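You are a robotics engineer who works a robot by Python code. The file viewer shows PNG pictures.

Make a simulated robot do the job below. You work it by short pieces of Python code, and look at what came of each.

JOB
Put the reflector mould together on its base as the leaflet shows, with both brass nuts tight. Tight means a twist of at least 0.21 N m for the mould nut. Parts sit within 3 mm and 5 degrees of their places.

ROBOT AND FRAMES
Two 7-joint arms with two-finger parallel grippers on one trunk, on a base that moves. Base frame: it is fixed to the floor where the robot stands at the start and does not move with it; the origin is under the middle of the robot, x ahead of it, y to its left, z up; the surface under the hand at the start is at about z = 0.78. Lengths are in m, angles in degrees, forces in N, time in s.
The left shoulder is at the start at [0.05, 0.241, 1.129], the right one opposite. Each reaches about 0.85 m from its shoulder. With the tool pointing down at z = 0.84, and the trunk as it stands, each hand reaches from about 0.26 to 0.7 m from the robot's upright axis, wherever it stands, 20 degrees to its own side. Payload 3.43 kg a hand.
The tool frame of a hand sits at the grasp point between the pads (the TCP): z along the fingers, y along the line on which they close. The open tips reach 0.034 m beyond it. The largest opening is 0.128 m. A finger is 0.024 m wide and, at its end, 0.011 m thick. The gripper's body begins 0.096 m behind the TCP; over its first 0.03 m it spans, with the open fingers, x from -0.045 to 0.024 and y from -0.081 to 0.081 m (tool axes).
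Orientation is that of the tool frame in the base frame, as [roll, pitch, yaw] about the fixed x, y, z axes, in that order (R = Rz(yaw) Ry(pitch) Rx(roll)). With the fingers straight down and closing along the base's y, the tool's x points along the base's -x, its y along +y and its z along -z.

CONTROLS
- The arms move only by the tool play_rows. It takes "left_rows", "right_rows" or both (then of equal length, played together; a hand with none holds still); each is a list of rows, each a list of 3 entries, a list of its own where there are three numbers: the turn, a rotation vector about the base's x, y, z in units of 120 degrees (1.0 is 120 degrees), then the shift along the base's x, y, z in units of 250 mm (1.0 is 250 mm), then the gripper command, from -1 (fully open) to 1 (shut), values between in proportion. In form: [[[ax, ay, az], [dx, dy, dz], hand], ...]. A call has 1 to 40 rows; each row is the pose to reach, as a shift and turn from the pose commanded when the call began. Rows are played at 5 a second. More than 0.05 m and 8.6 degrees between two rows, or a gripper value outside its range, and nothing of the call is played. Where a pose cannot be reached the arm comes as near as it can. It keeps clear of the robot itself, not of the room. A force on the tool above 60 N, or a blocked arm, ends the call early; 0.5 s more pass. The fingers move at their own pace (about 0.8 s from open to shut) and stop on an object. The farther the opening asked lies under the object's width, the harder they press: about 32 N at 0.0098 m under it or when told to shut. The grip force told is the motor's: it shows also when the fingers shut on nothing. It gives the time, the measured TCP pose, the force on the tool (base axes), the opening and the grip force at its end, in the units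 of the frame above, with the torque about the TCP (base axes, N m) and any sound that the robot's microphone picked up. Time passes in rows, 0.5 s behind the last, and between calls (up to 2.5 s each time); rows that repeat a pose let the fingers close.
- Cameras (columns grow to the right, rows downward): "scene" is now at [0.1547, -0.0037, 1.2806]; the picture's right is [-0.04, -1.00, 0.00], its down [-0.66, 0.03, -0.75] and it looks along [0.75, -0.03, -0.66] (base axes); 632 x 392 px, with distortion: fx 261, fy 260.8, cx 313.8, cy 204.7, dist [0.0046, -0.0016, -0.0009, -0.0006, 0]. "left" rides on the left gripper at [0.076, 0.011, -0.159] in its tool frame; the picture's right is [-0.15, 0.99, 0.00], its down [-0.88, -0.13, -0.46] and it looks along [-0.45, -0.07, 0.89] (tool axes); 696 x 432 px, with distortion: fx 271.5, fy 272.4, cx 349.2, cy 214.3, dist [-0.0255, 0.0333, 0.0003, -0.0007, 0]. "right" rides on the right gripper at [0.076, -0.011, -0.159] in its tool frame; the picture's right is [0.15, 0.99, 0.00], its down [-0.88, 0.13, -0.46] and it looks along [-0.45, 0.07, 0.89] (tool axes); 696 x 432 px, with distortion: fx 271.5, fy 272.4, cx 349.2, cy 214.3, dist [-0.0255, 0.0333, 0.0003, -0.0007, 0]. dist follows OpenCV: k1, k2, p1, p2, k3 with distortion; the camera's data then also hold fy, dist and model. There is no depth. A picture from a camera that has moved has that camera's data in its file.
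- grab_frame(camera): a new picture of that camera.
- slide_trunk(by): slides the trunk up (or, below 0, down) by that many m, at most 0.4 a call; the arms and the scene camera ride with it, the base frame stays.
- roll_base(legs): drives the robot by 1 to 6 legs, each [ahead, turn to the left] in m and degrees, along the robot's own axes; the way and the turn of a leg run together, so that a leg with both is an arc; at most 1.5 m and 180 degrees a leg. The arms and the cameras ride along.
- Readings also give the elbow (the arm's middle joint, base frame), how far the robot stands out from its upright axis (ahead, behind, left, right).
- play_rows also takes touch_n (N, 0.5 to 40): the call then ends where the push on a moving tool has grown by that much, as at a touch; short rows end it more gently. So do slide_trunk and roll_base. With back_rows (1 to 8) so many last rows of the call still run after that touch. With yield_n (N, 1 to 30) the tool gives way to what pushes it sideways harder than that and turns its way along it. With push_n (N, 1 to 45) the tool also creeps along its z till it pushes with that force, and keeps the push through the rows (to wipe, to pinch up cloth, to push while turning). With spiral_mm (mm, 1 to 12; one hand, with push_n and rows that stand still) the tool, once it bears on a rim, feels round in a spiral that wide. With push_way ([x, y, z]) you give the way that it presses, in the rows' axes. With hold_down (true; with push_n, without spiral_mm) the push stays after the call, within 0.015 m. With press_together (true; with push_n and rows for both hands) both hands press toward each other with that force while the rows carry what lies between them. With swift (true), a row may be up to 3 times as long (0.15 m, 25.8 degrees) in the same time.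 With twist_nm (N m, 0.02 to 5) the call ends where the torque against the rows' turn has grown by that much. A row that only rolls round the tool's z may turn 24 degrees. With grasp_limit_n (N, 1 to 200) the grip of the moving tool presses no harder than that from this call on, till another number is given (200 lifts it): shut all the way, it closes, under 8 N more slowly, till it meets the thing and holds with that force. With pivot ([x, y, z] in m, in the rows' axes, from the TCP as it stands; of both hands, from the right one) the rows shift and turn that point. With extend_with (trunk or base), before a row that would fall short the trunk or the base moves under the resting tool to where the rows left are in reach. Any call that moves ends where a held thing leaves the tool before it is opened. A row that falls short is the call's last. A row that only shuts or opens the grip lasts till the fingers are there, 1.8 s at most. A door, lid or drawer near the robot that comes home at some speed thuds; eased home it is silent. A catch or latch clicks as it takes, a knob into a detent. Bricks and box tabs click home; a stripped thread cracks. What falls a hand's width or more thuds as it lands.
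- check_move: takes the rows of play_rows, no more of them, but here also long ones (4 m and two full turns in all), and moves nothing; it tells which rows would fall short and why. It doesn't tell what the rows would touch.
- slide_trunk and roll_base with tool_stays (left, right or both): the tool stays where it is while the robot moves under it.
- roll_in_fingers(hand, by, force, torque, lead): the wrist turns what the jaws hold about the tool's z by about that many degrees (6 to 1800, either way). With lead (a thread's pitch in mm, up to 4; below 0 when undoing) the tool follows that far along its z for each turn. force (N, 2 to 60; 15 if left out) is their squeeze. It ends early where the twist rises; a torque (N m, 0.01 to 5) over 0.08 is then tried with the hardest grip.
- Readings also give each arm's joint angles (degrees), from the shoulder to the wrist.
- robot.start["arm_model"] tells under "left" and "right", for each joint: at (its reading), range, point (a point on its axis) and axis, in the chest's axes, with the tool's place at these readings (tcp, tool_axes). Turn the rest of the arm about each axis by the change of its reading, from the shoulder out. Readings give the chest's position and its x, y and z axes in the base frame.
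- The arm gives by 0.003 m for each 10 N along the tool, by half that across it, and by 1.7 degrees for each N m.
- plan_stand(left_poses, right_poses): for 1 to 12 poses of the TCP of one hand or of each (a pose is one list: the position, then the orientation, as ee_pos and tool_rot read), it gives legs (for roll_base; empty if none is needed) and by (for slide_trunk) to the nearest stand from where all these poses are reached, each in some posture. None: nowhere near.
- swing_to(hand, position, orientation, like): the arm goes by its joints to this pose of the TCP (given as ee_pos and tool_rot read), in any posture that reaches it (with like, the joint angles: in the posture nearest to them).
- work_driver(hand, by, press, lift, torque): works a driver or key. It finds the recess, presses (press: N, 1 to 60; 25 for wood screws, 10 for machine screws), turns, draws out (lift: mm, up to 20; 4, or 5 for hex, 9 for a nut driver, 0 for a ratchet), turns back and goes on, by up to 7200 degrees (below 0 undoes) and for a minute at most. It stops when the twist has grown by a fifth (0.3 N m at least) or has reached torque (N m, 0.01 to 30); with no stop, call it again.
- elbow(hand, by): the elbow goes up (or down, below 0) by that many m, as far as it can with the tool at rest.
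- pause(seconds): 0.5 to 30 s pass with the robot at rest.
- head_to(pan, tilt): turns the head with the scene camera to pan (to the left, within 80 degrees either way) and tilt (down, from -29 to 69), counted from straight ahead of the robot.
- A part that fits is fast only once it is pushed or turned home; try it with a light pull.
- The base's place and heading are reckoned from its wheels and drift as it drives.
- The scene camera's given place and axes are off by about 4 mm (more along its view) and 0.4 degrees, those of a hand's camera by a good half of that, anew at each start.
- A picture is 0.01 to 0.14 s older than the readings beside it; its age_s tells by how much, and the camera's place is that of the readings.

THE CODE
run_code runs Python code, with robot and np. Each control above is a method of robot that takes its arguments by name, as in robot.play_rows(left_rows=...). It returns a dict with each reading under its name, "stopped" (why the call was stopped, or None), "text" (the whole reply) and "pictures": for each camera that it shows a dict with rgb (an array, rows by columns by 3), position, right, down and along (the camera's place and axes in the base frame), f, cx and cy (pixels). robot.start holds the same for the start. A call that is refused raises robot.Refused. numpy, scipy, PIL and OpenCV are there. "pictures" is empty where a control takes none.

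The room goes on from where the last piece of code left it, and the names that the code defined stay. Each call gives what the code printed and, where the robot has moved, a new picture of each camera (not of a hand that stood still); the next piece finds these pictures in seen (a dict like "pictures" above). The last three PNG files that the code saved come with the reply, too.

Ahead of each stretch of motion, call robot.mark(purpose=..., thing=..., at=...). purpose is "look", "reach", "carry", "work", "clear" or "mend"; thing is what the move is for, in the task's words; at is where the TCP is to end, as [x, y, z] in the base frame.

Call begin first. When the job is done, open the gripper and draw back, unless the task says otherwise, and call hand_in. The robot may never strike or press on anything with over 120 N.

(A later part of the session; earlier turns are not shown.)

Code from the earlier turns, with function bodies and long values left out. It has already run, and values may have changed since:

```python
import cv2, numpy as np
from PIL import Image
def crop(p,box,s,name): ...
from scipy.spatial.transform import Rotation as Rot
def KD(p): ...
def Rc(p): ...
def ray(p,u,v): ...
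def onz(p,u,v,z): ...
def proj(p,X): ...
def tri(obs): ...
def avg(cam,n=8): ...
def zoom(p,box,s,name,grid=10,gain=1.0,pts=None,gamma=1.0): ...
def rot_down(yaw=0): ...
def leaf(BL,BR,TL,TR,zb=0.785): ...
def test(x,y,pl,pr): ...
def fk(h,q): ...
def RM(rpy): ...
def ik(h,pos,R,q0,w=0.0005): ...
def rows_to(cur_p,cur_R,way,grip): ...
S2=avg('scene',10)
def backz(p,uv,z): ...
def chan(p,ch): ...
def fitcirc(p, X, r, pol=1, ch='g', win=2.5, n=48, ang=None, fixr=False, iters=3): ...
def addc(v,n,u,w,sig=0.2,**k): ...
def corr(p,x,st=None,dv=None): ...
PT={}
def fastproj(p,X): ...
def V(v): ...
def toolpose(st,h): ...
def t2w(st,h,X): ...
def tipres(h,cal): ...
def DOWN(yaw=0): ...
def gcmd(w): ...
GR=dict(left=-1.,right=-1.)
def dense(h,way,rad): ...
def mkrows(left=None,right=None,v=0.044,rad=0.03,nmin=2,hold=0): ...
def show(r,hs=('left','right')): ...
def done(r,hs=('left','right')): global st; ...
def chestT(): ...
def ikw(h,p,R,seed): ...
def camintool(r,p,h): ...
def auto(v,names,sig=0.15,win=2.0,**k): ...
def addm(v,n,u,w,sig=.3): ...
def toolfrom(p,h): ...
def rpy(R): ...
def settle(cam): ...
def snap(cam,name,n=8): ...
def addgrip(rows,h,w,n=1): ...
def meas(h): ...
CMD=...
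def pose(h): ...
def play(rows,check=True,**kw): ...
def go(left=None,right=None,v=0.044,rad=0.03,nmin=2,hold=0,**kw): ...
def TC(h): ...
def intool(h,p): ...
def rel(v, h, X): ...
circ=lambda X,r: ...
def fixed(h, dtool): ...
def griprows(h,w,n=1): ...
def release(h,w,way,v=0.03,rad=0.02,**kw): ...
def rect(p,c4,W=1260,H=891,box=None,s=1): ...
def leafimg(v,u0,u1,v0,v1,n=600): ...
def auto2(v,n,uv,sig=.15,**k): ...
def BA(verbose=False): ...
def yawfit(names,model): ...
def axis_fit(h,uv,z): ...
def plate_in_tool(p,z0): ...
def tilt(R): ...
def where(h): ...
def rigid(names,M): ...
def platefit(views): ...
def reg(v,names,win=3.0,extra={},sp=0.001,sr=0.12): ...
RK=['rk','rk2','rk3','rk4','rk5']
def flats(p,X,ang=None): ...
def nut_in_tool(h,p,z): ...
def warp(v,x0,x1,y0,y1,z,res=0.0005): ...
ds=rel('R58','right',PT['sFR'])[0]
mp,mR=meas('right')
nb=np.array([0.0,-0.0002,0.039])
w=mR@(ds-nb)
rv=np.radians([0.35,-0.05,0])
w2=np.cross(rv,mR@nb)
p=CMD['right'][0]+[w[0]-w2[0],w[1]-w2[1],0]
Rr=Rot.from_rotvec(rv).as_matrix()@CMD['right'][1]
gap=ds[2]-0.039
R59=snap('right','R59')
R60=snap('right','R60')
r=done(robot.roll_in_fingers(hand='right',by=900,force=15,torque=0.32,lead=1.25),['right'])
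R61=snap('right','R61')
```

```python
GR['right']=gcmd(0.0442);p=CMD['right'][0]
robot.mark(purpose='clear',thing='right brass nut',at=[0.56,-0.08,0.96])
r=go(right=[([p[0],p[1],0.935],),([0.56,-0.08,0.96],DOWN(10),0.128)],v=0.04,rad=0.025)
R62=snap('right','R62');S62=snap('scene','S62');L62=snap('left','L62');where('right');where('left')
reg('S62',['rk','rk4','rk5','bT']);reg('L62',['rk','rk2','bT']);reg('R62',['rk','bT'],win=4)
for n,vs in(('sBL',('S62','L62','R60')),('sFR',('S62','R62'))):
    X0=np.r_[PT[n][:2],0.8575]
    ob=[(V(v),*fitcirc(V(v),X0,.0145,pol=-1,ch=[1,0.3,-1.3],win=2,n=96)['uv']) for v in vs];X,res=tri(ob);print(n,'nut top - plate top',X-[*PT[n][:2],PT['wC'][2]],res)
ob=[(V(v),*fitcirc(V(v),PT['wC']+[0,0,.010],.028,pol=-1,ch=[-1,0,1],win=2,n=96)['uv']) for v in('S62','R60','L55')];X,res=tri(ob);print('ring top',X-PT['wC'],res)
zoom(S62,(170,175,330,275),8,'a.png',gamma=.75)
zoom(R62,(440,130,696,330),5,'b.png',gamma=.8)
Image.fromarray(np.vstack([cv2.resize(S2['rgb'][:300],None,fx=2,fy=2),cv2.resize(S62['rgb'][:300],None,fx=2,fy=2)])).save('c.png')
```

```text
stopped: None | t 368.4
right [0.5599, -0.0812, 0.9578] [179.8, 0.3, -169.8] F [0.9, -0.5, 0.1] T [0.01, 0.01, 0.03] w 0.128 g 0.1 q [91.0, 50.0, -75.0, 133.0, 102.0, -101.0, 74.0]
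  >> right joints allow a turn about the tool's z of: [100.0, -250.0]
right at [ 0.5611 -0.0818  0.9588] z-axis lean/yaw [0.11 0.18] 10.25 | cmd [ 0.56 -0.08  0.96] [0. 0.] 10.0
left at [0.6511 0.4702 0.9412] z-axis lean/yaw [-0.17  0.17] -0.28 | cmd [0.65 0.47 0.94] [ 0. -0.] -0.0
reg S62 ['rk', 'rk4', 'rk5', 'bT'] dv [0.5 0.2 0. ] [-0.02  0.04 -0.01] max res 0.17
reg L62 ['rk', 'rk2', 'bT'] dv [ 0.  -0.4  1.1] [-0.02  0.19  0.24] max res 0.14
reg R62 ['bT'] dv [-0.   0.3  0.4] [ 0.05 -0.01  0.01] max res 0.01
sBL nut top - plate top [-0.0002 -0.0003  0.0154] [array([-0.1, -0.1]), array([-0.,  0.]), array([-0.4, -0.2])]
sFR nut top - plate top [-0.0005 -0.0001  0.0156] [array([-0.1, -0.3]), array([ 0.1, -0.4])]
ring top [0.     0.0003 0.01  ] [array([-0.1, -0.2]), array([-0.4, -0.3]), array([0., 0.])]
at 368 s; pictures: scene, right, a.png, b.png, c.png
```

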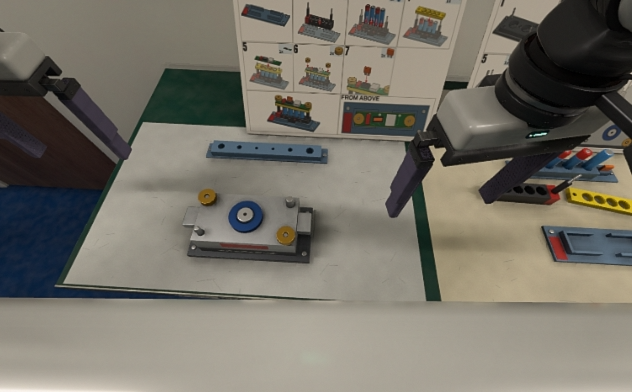

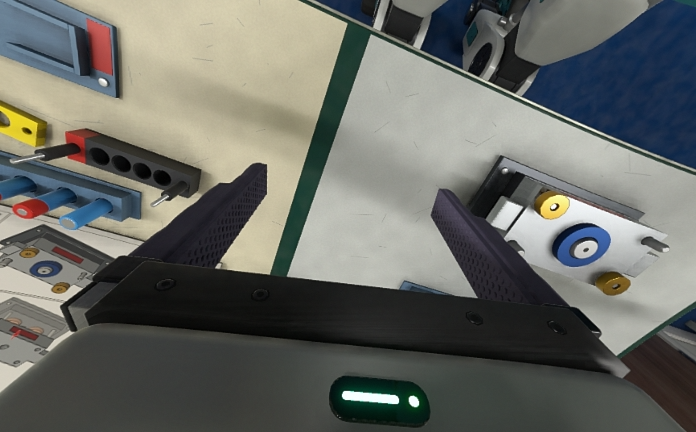

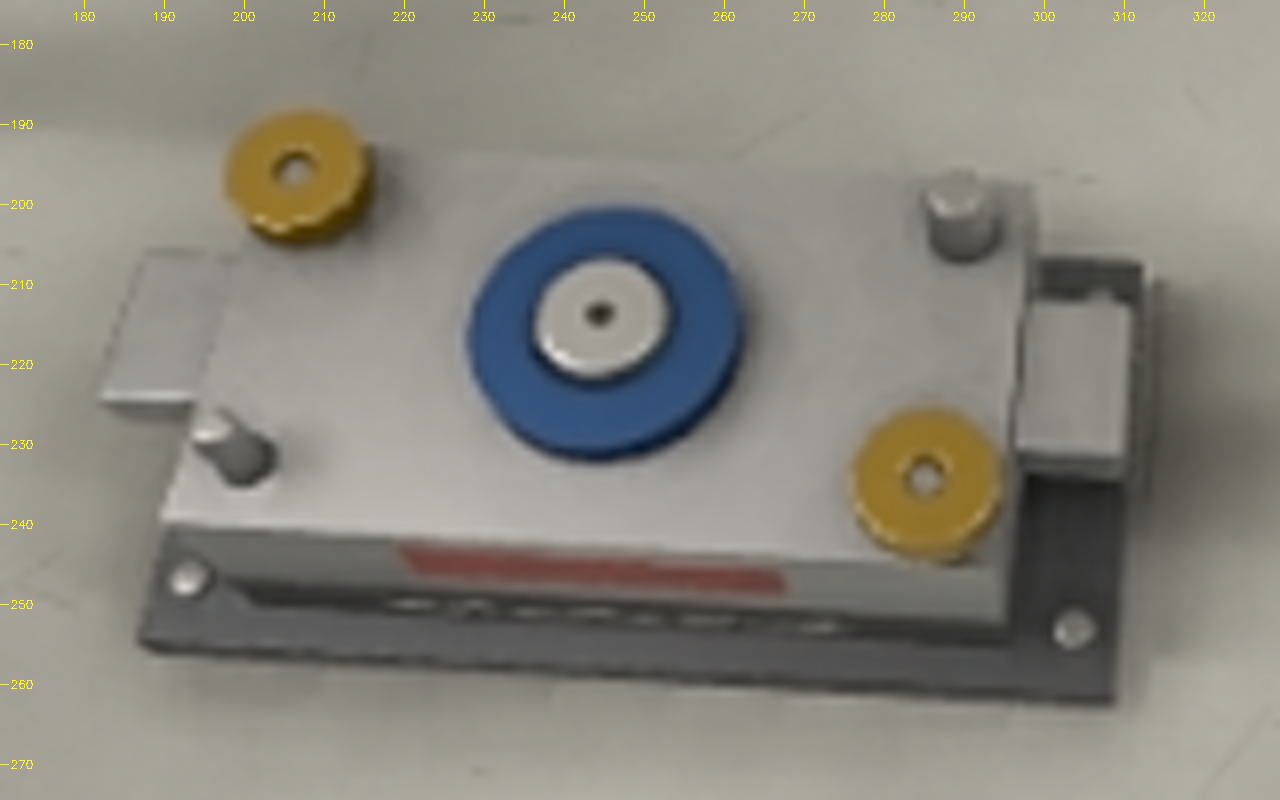

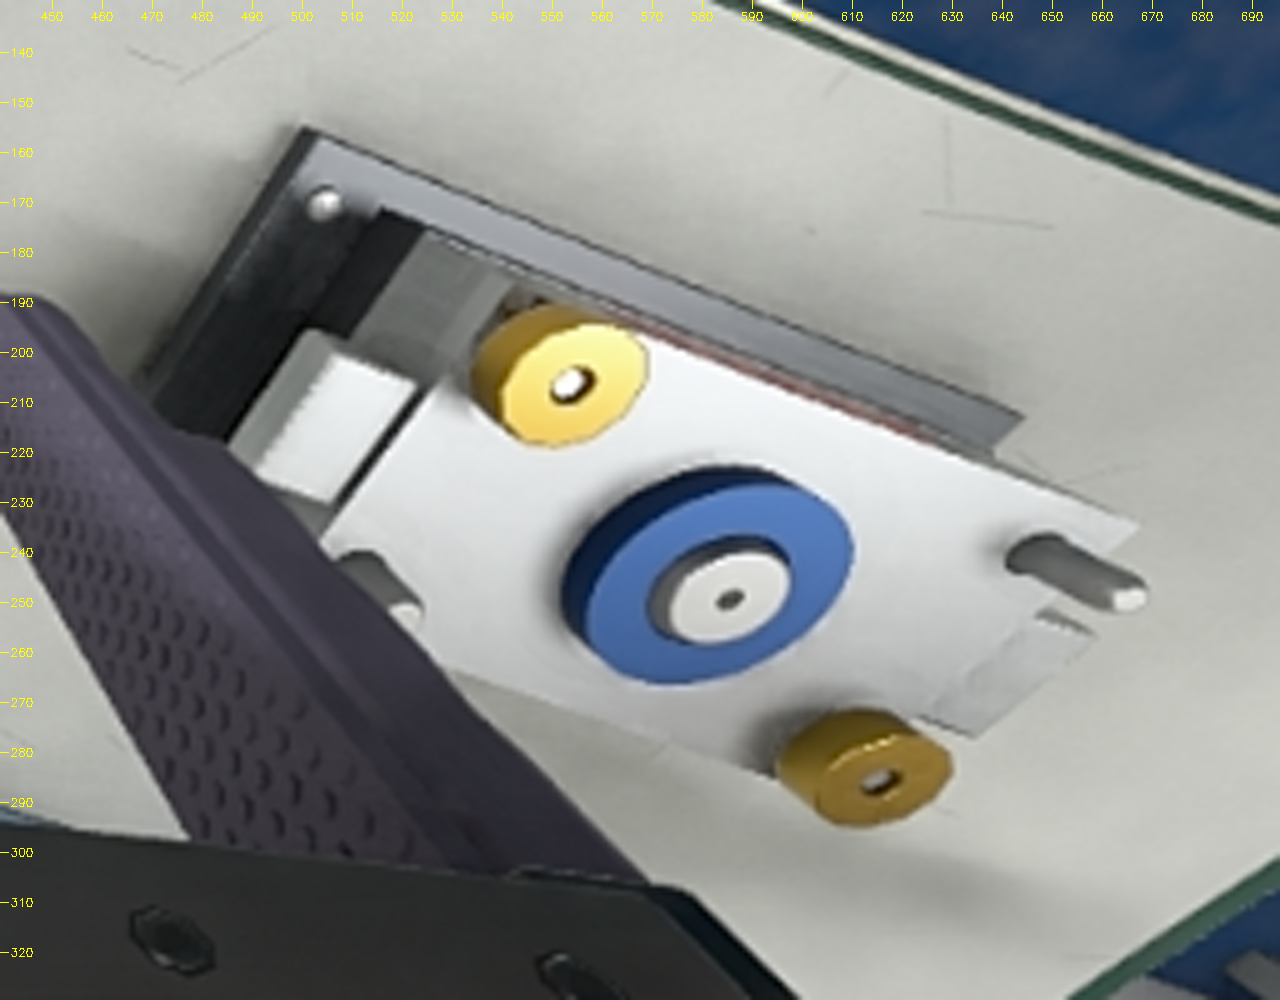

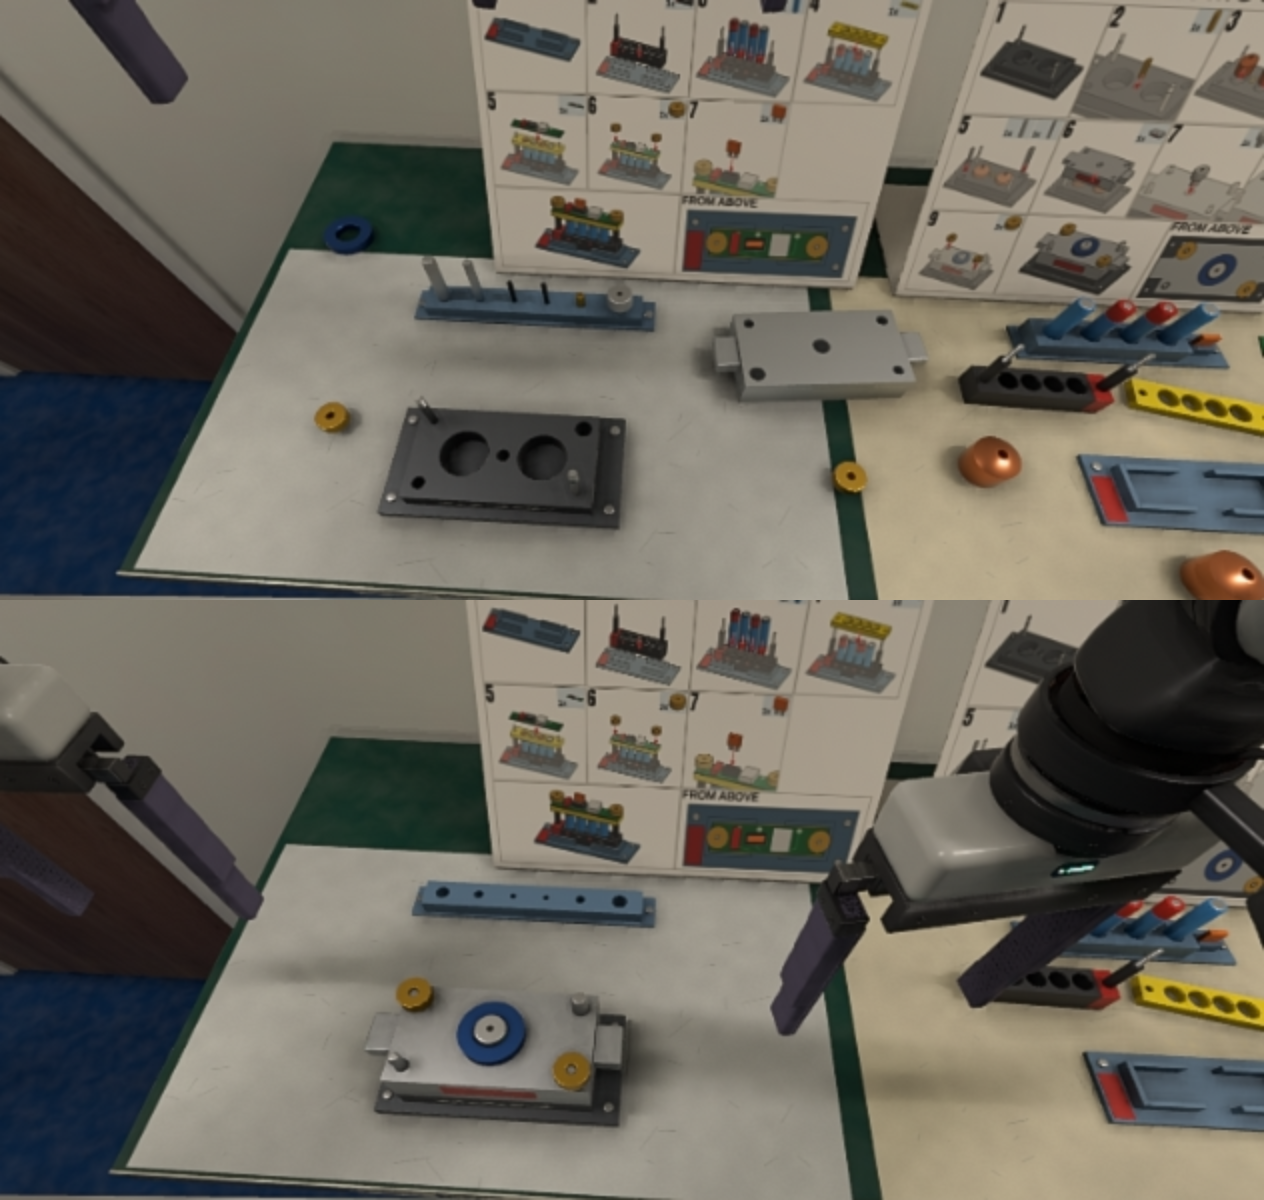

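Request:
hand_in()

```text
Handed in.
```

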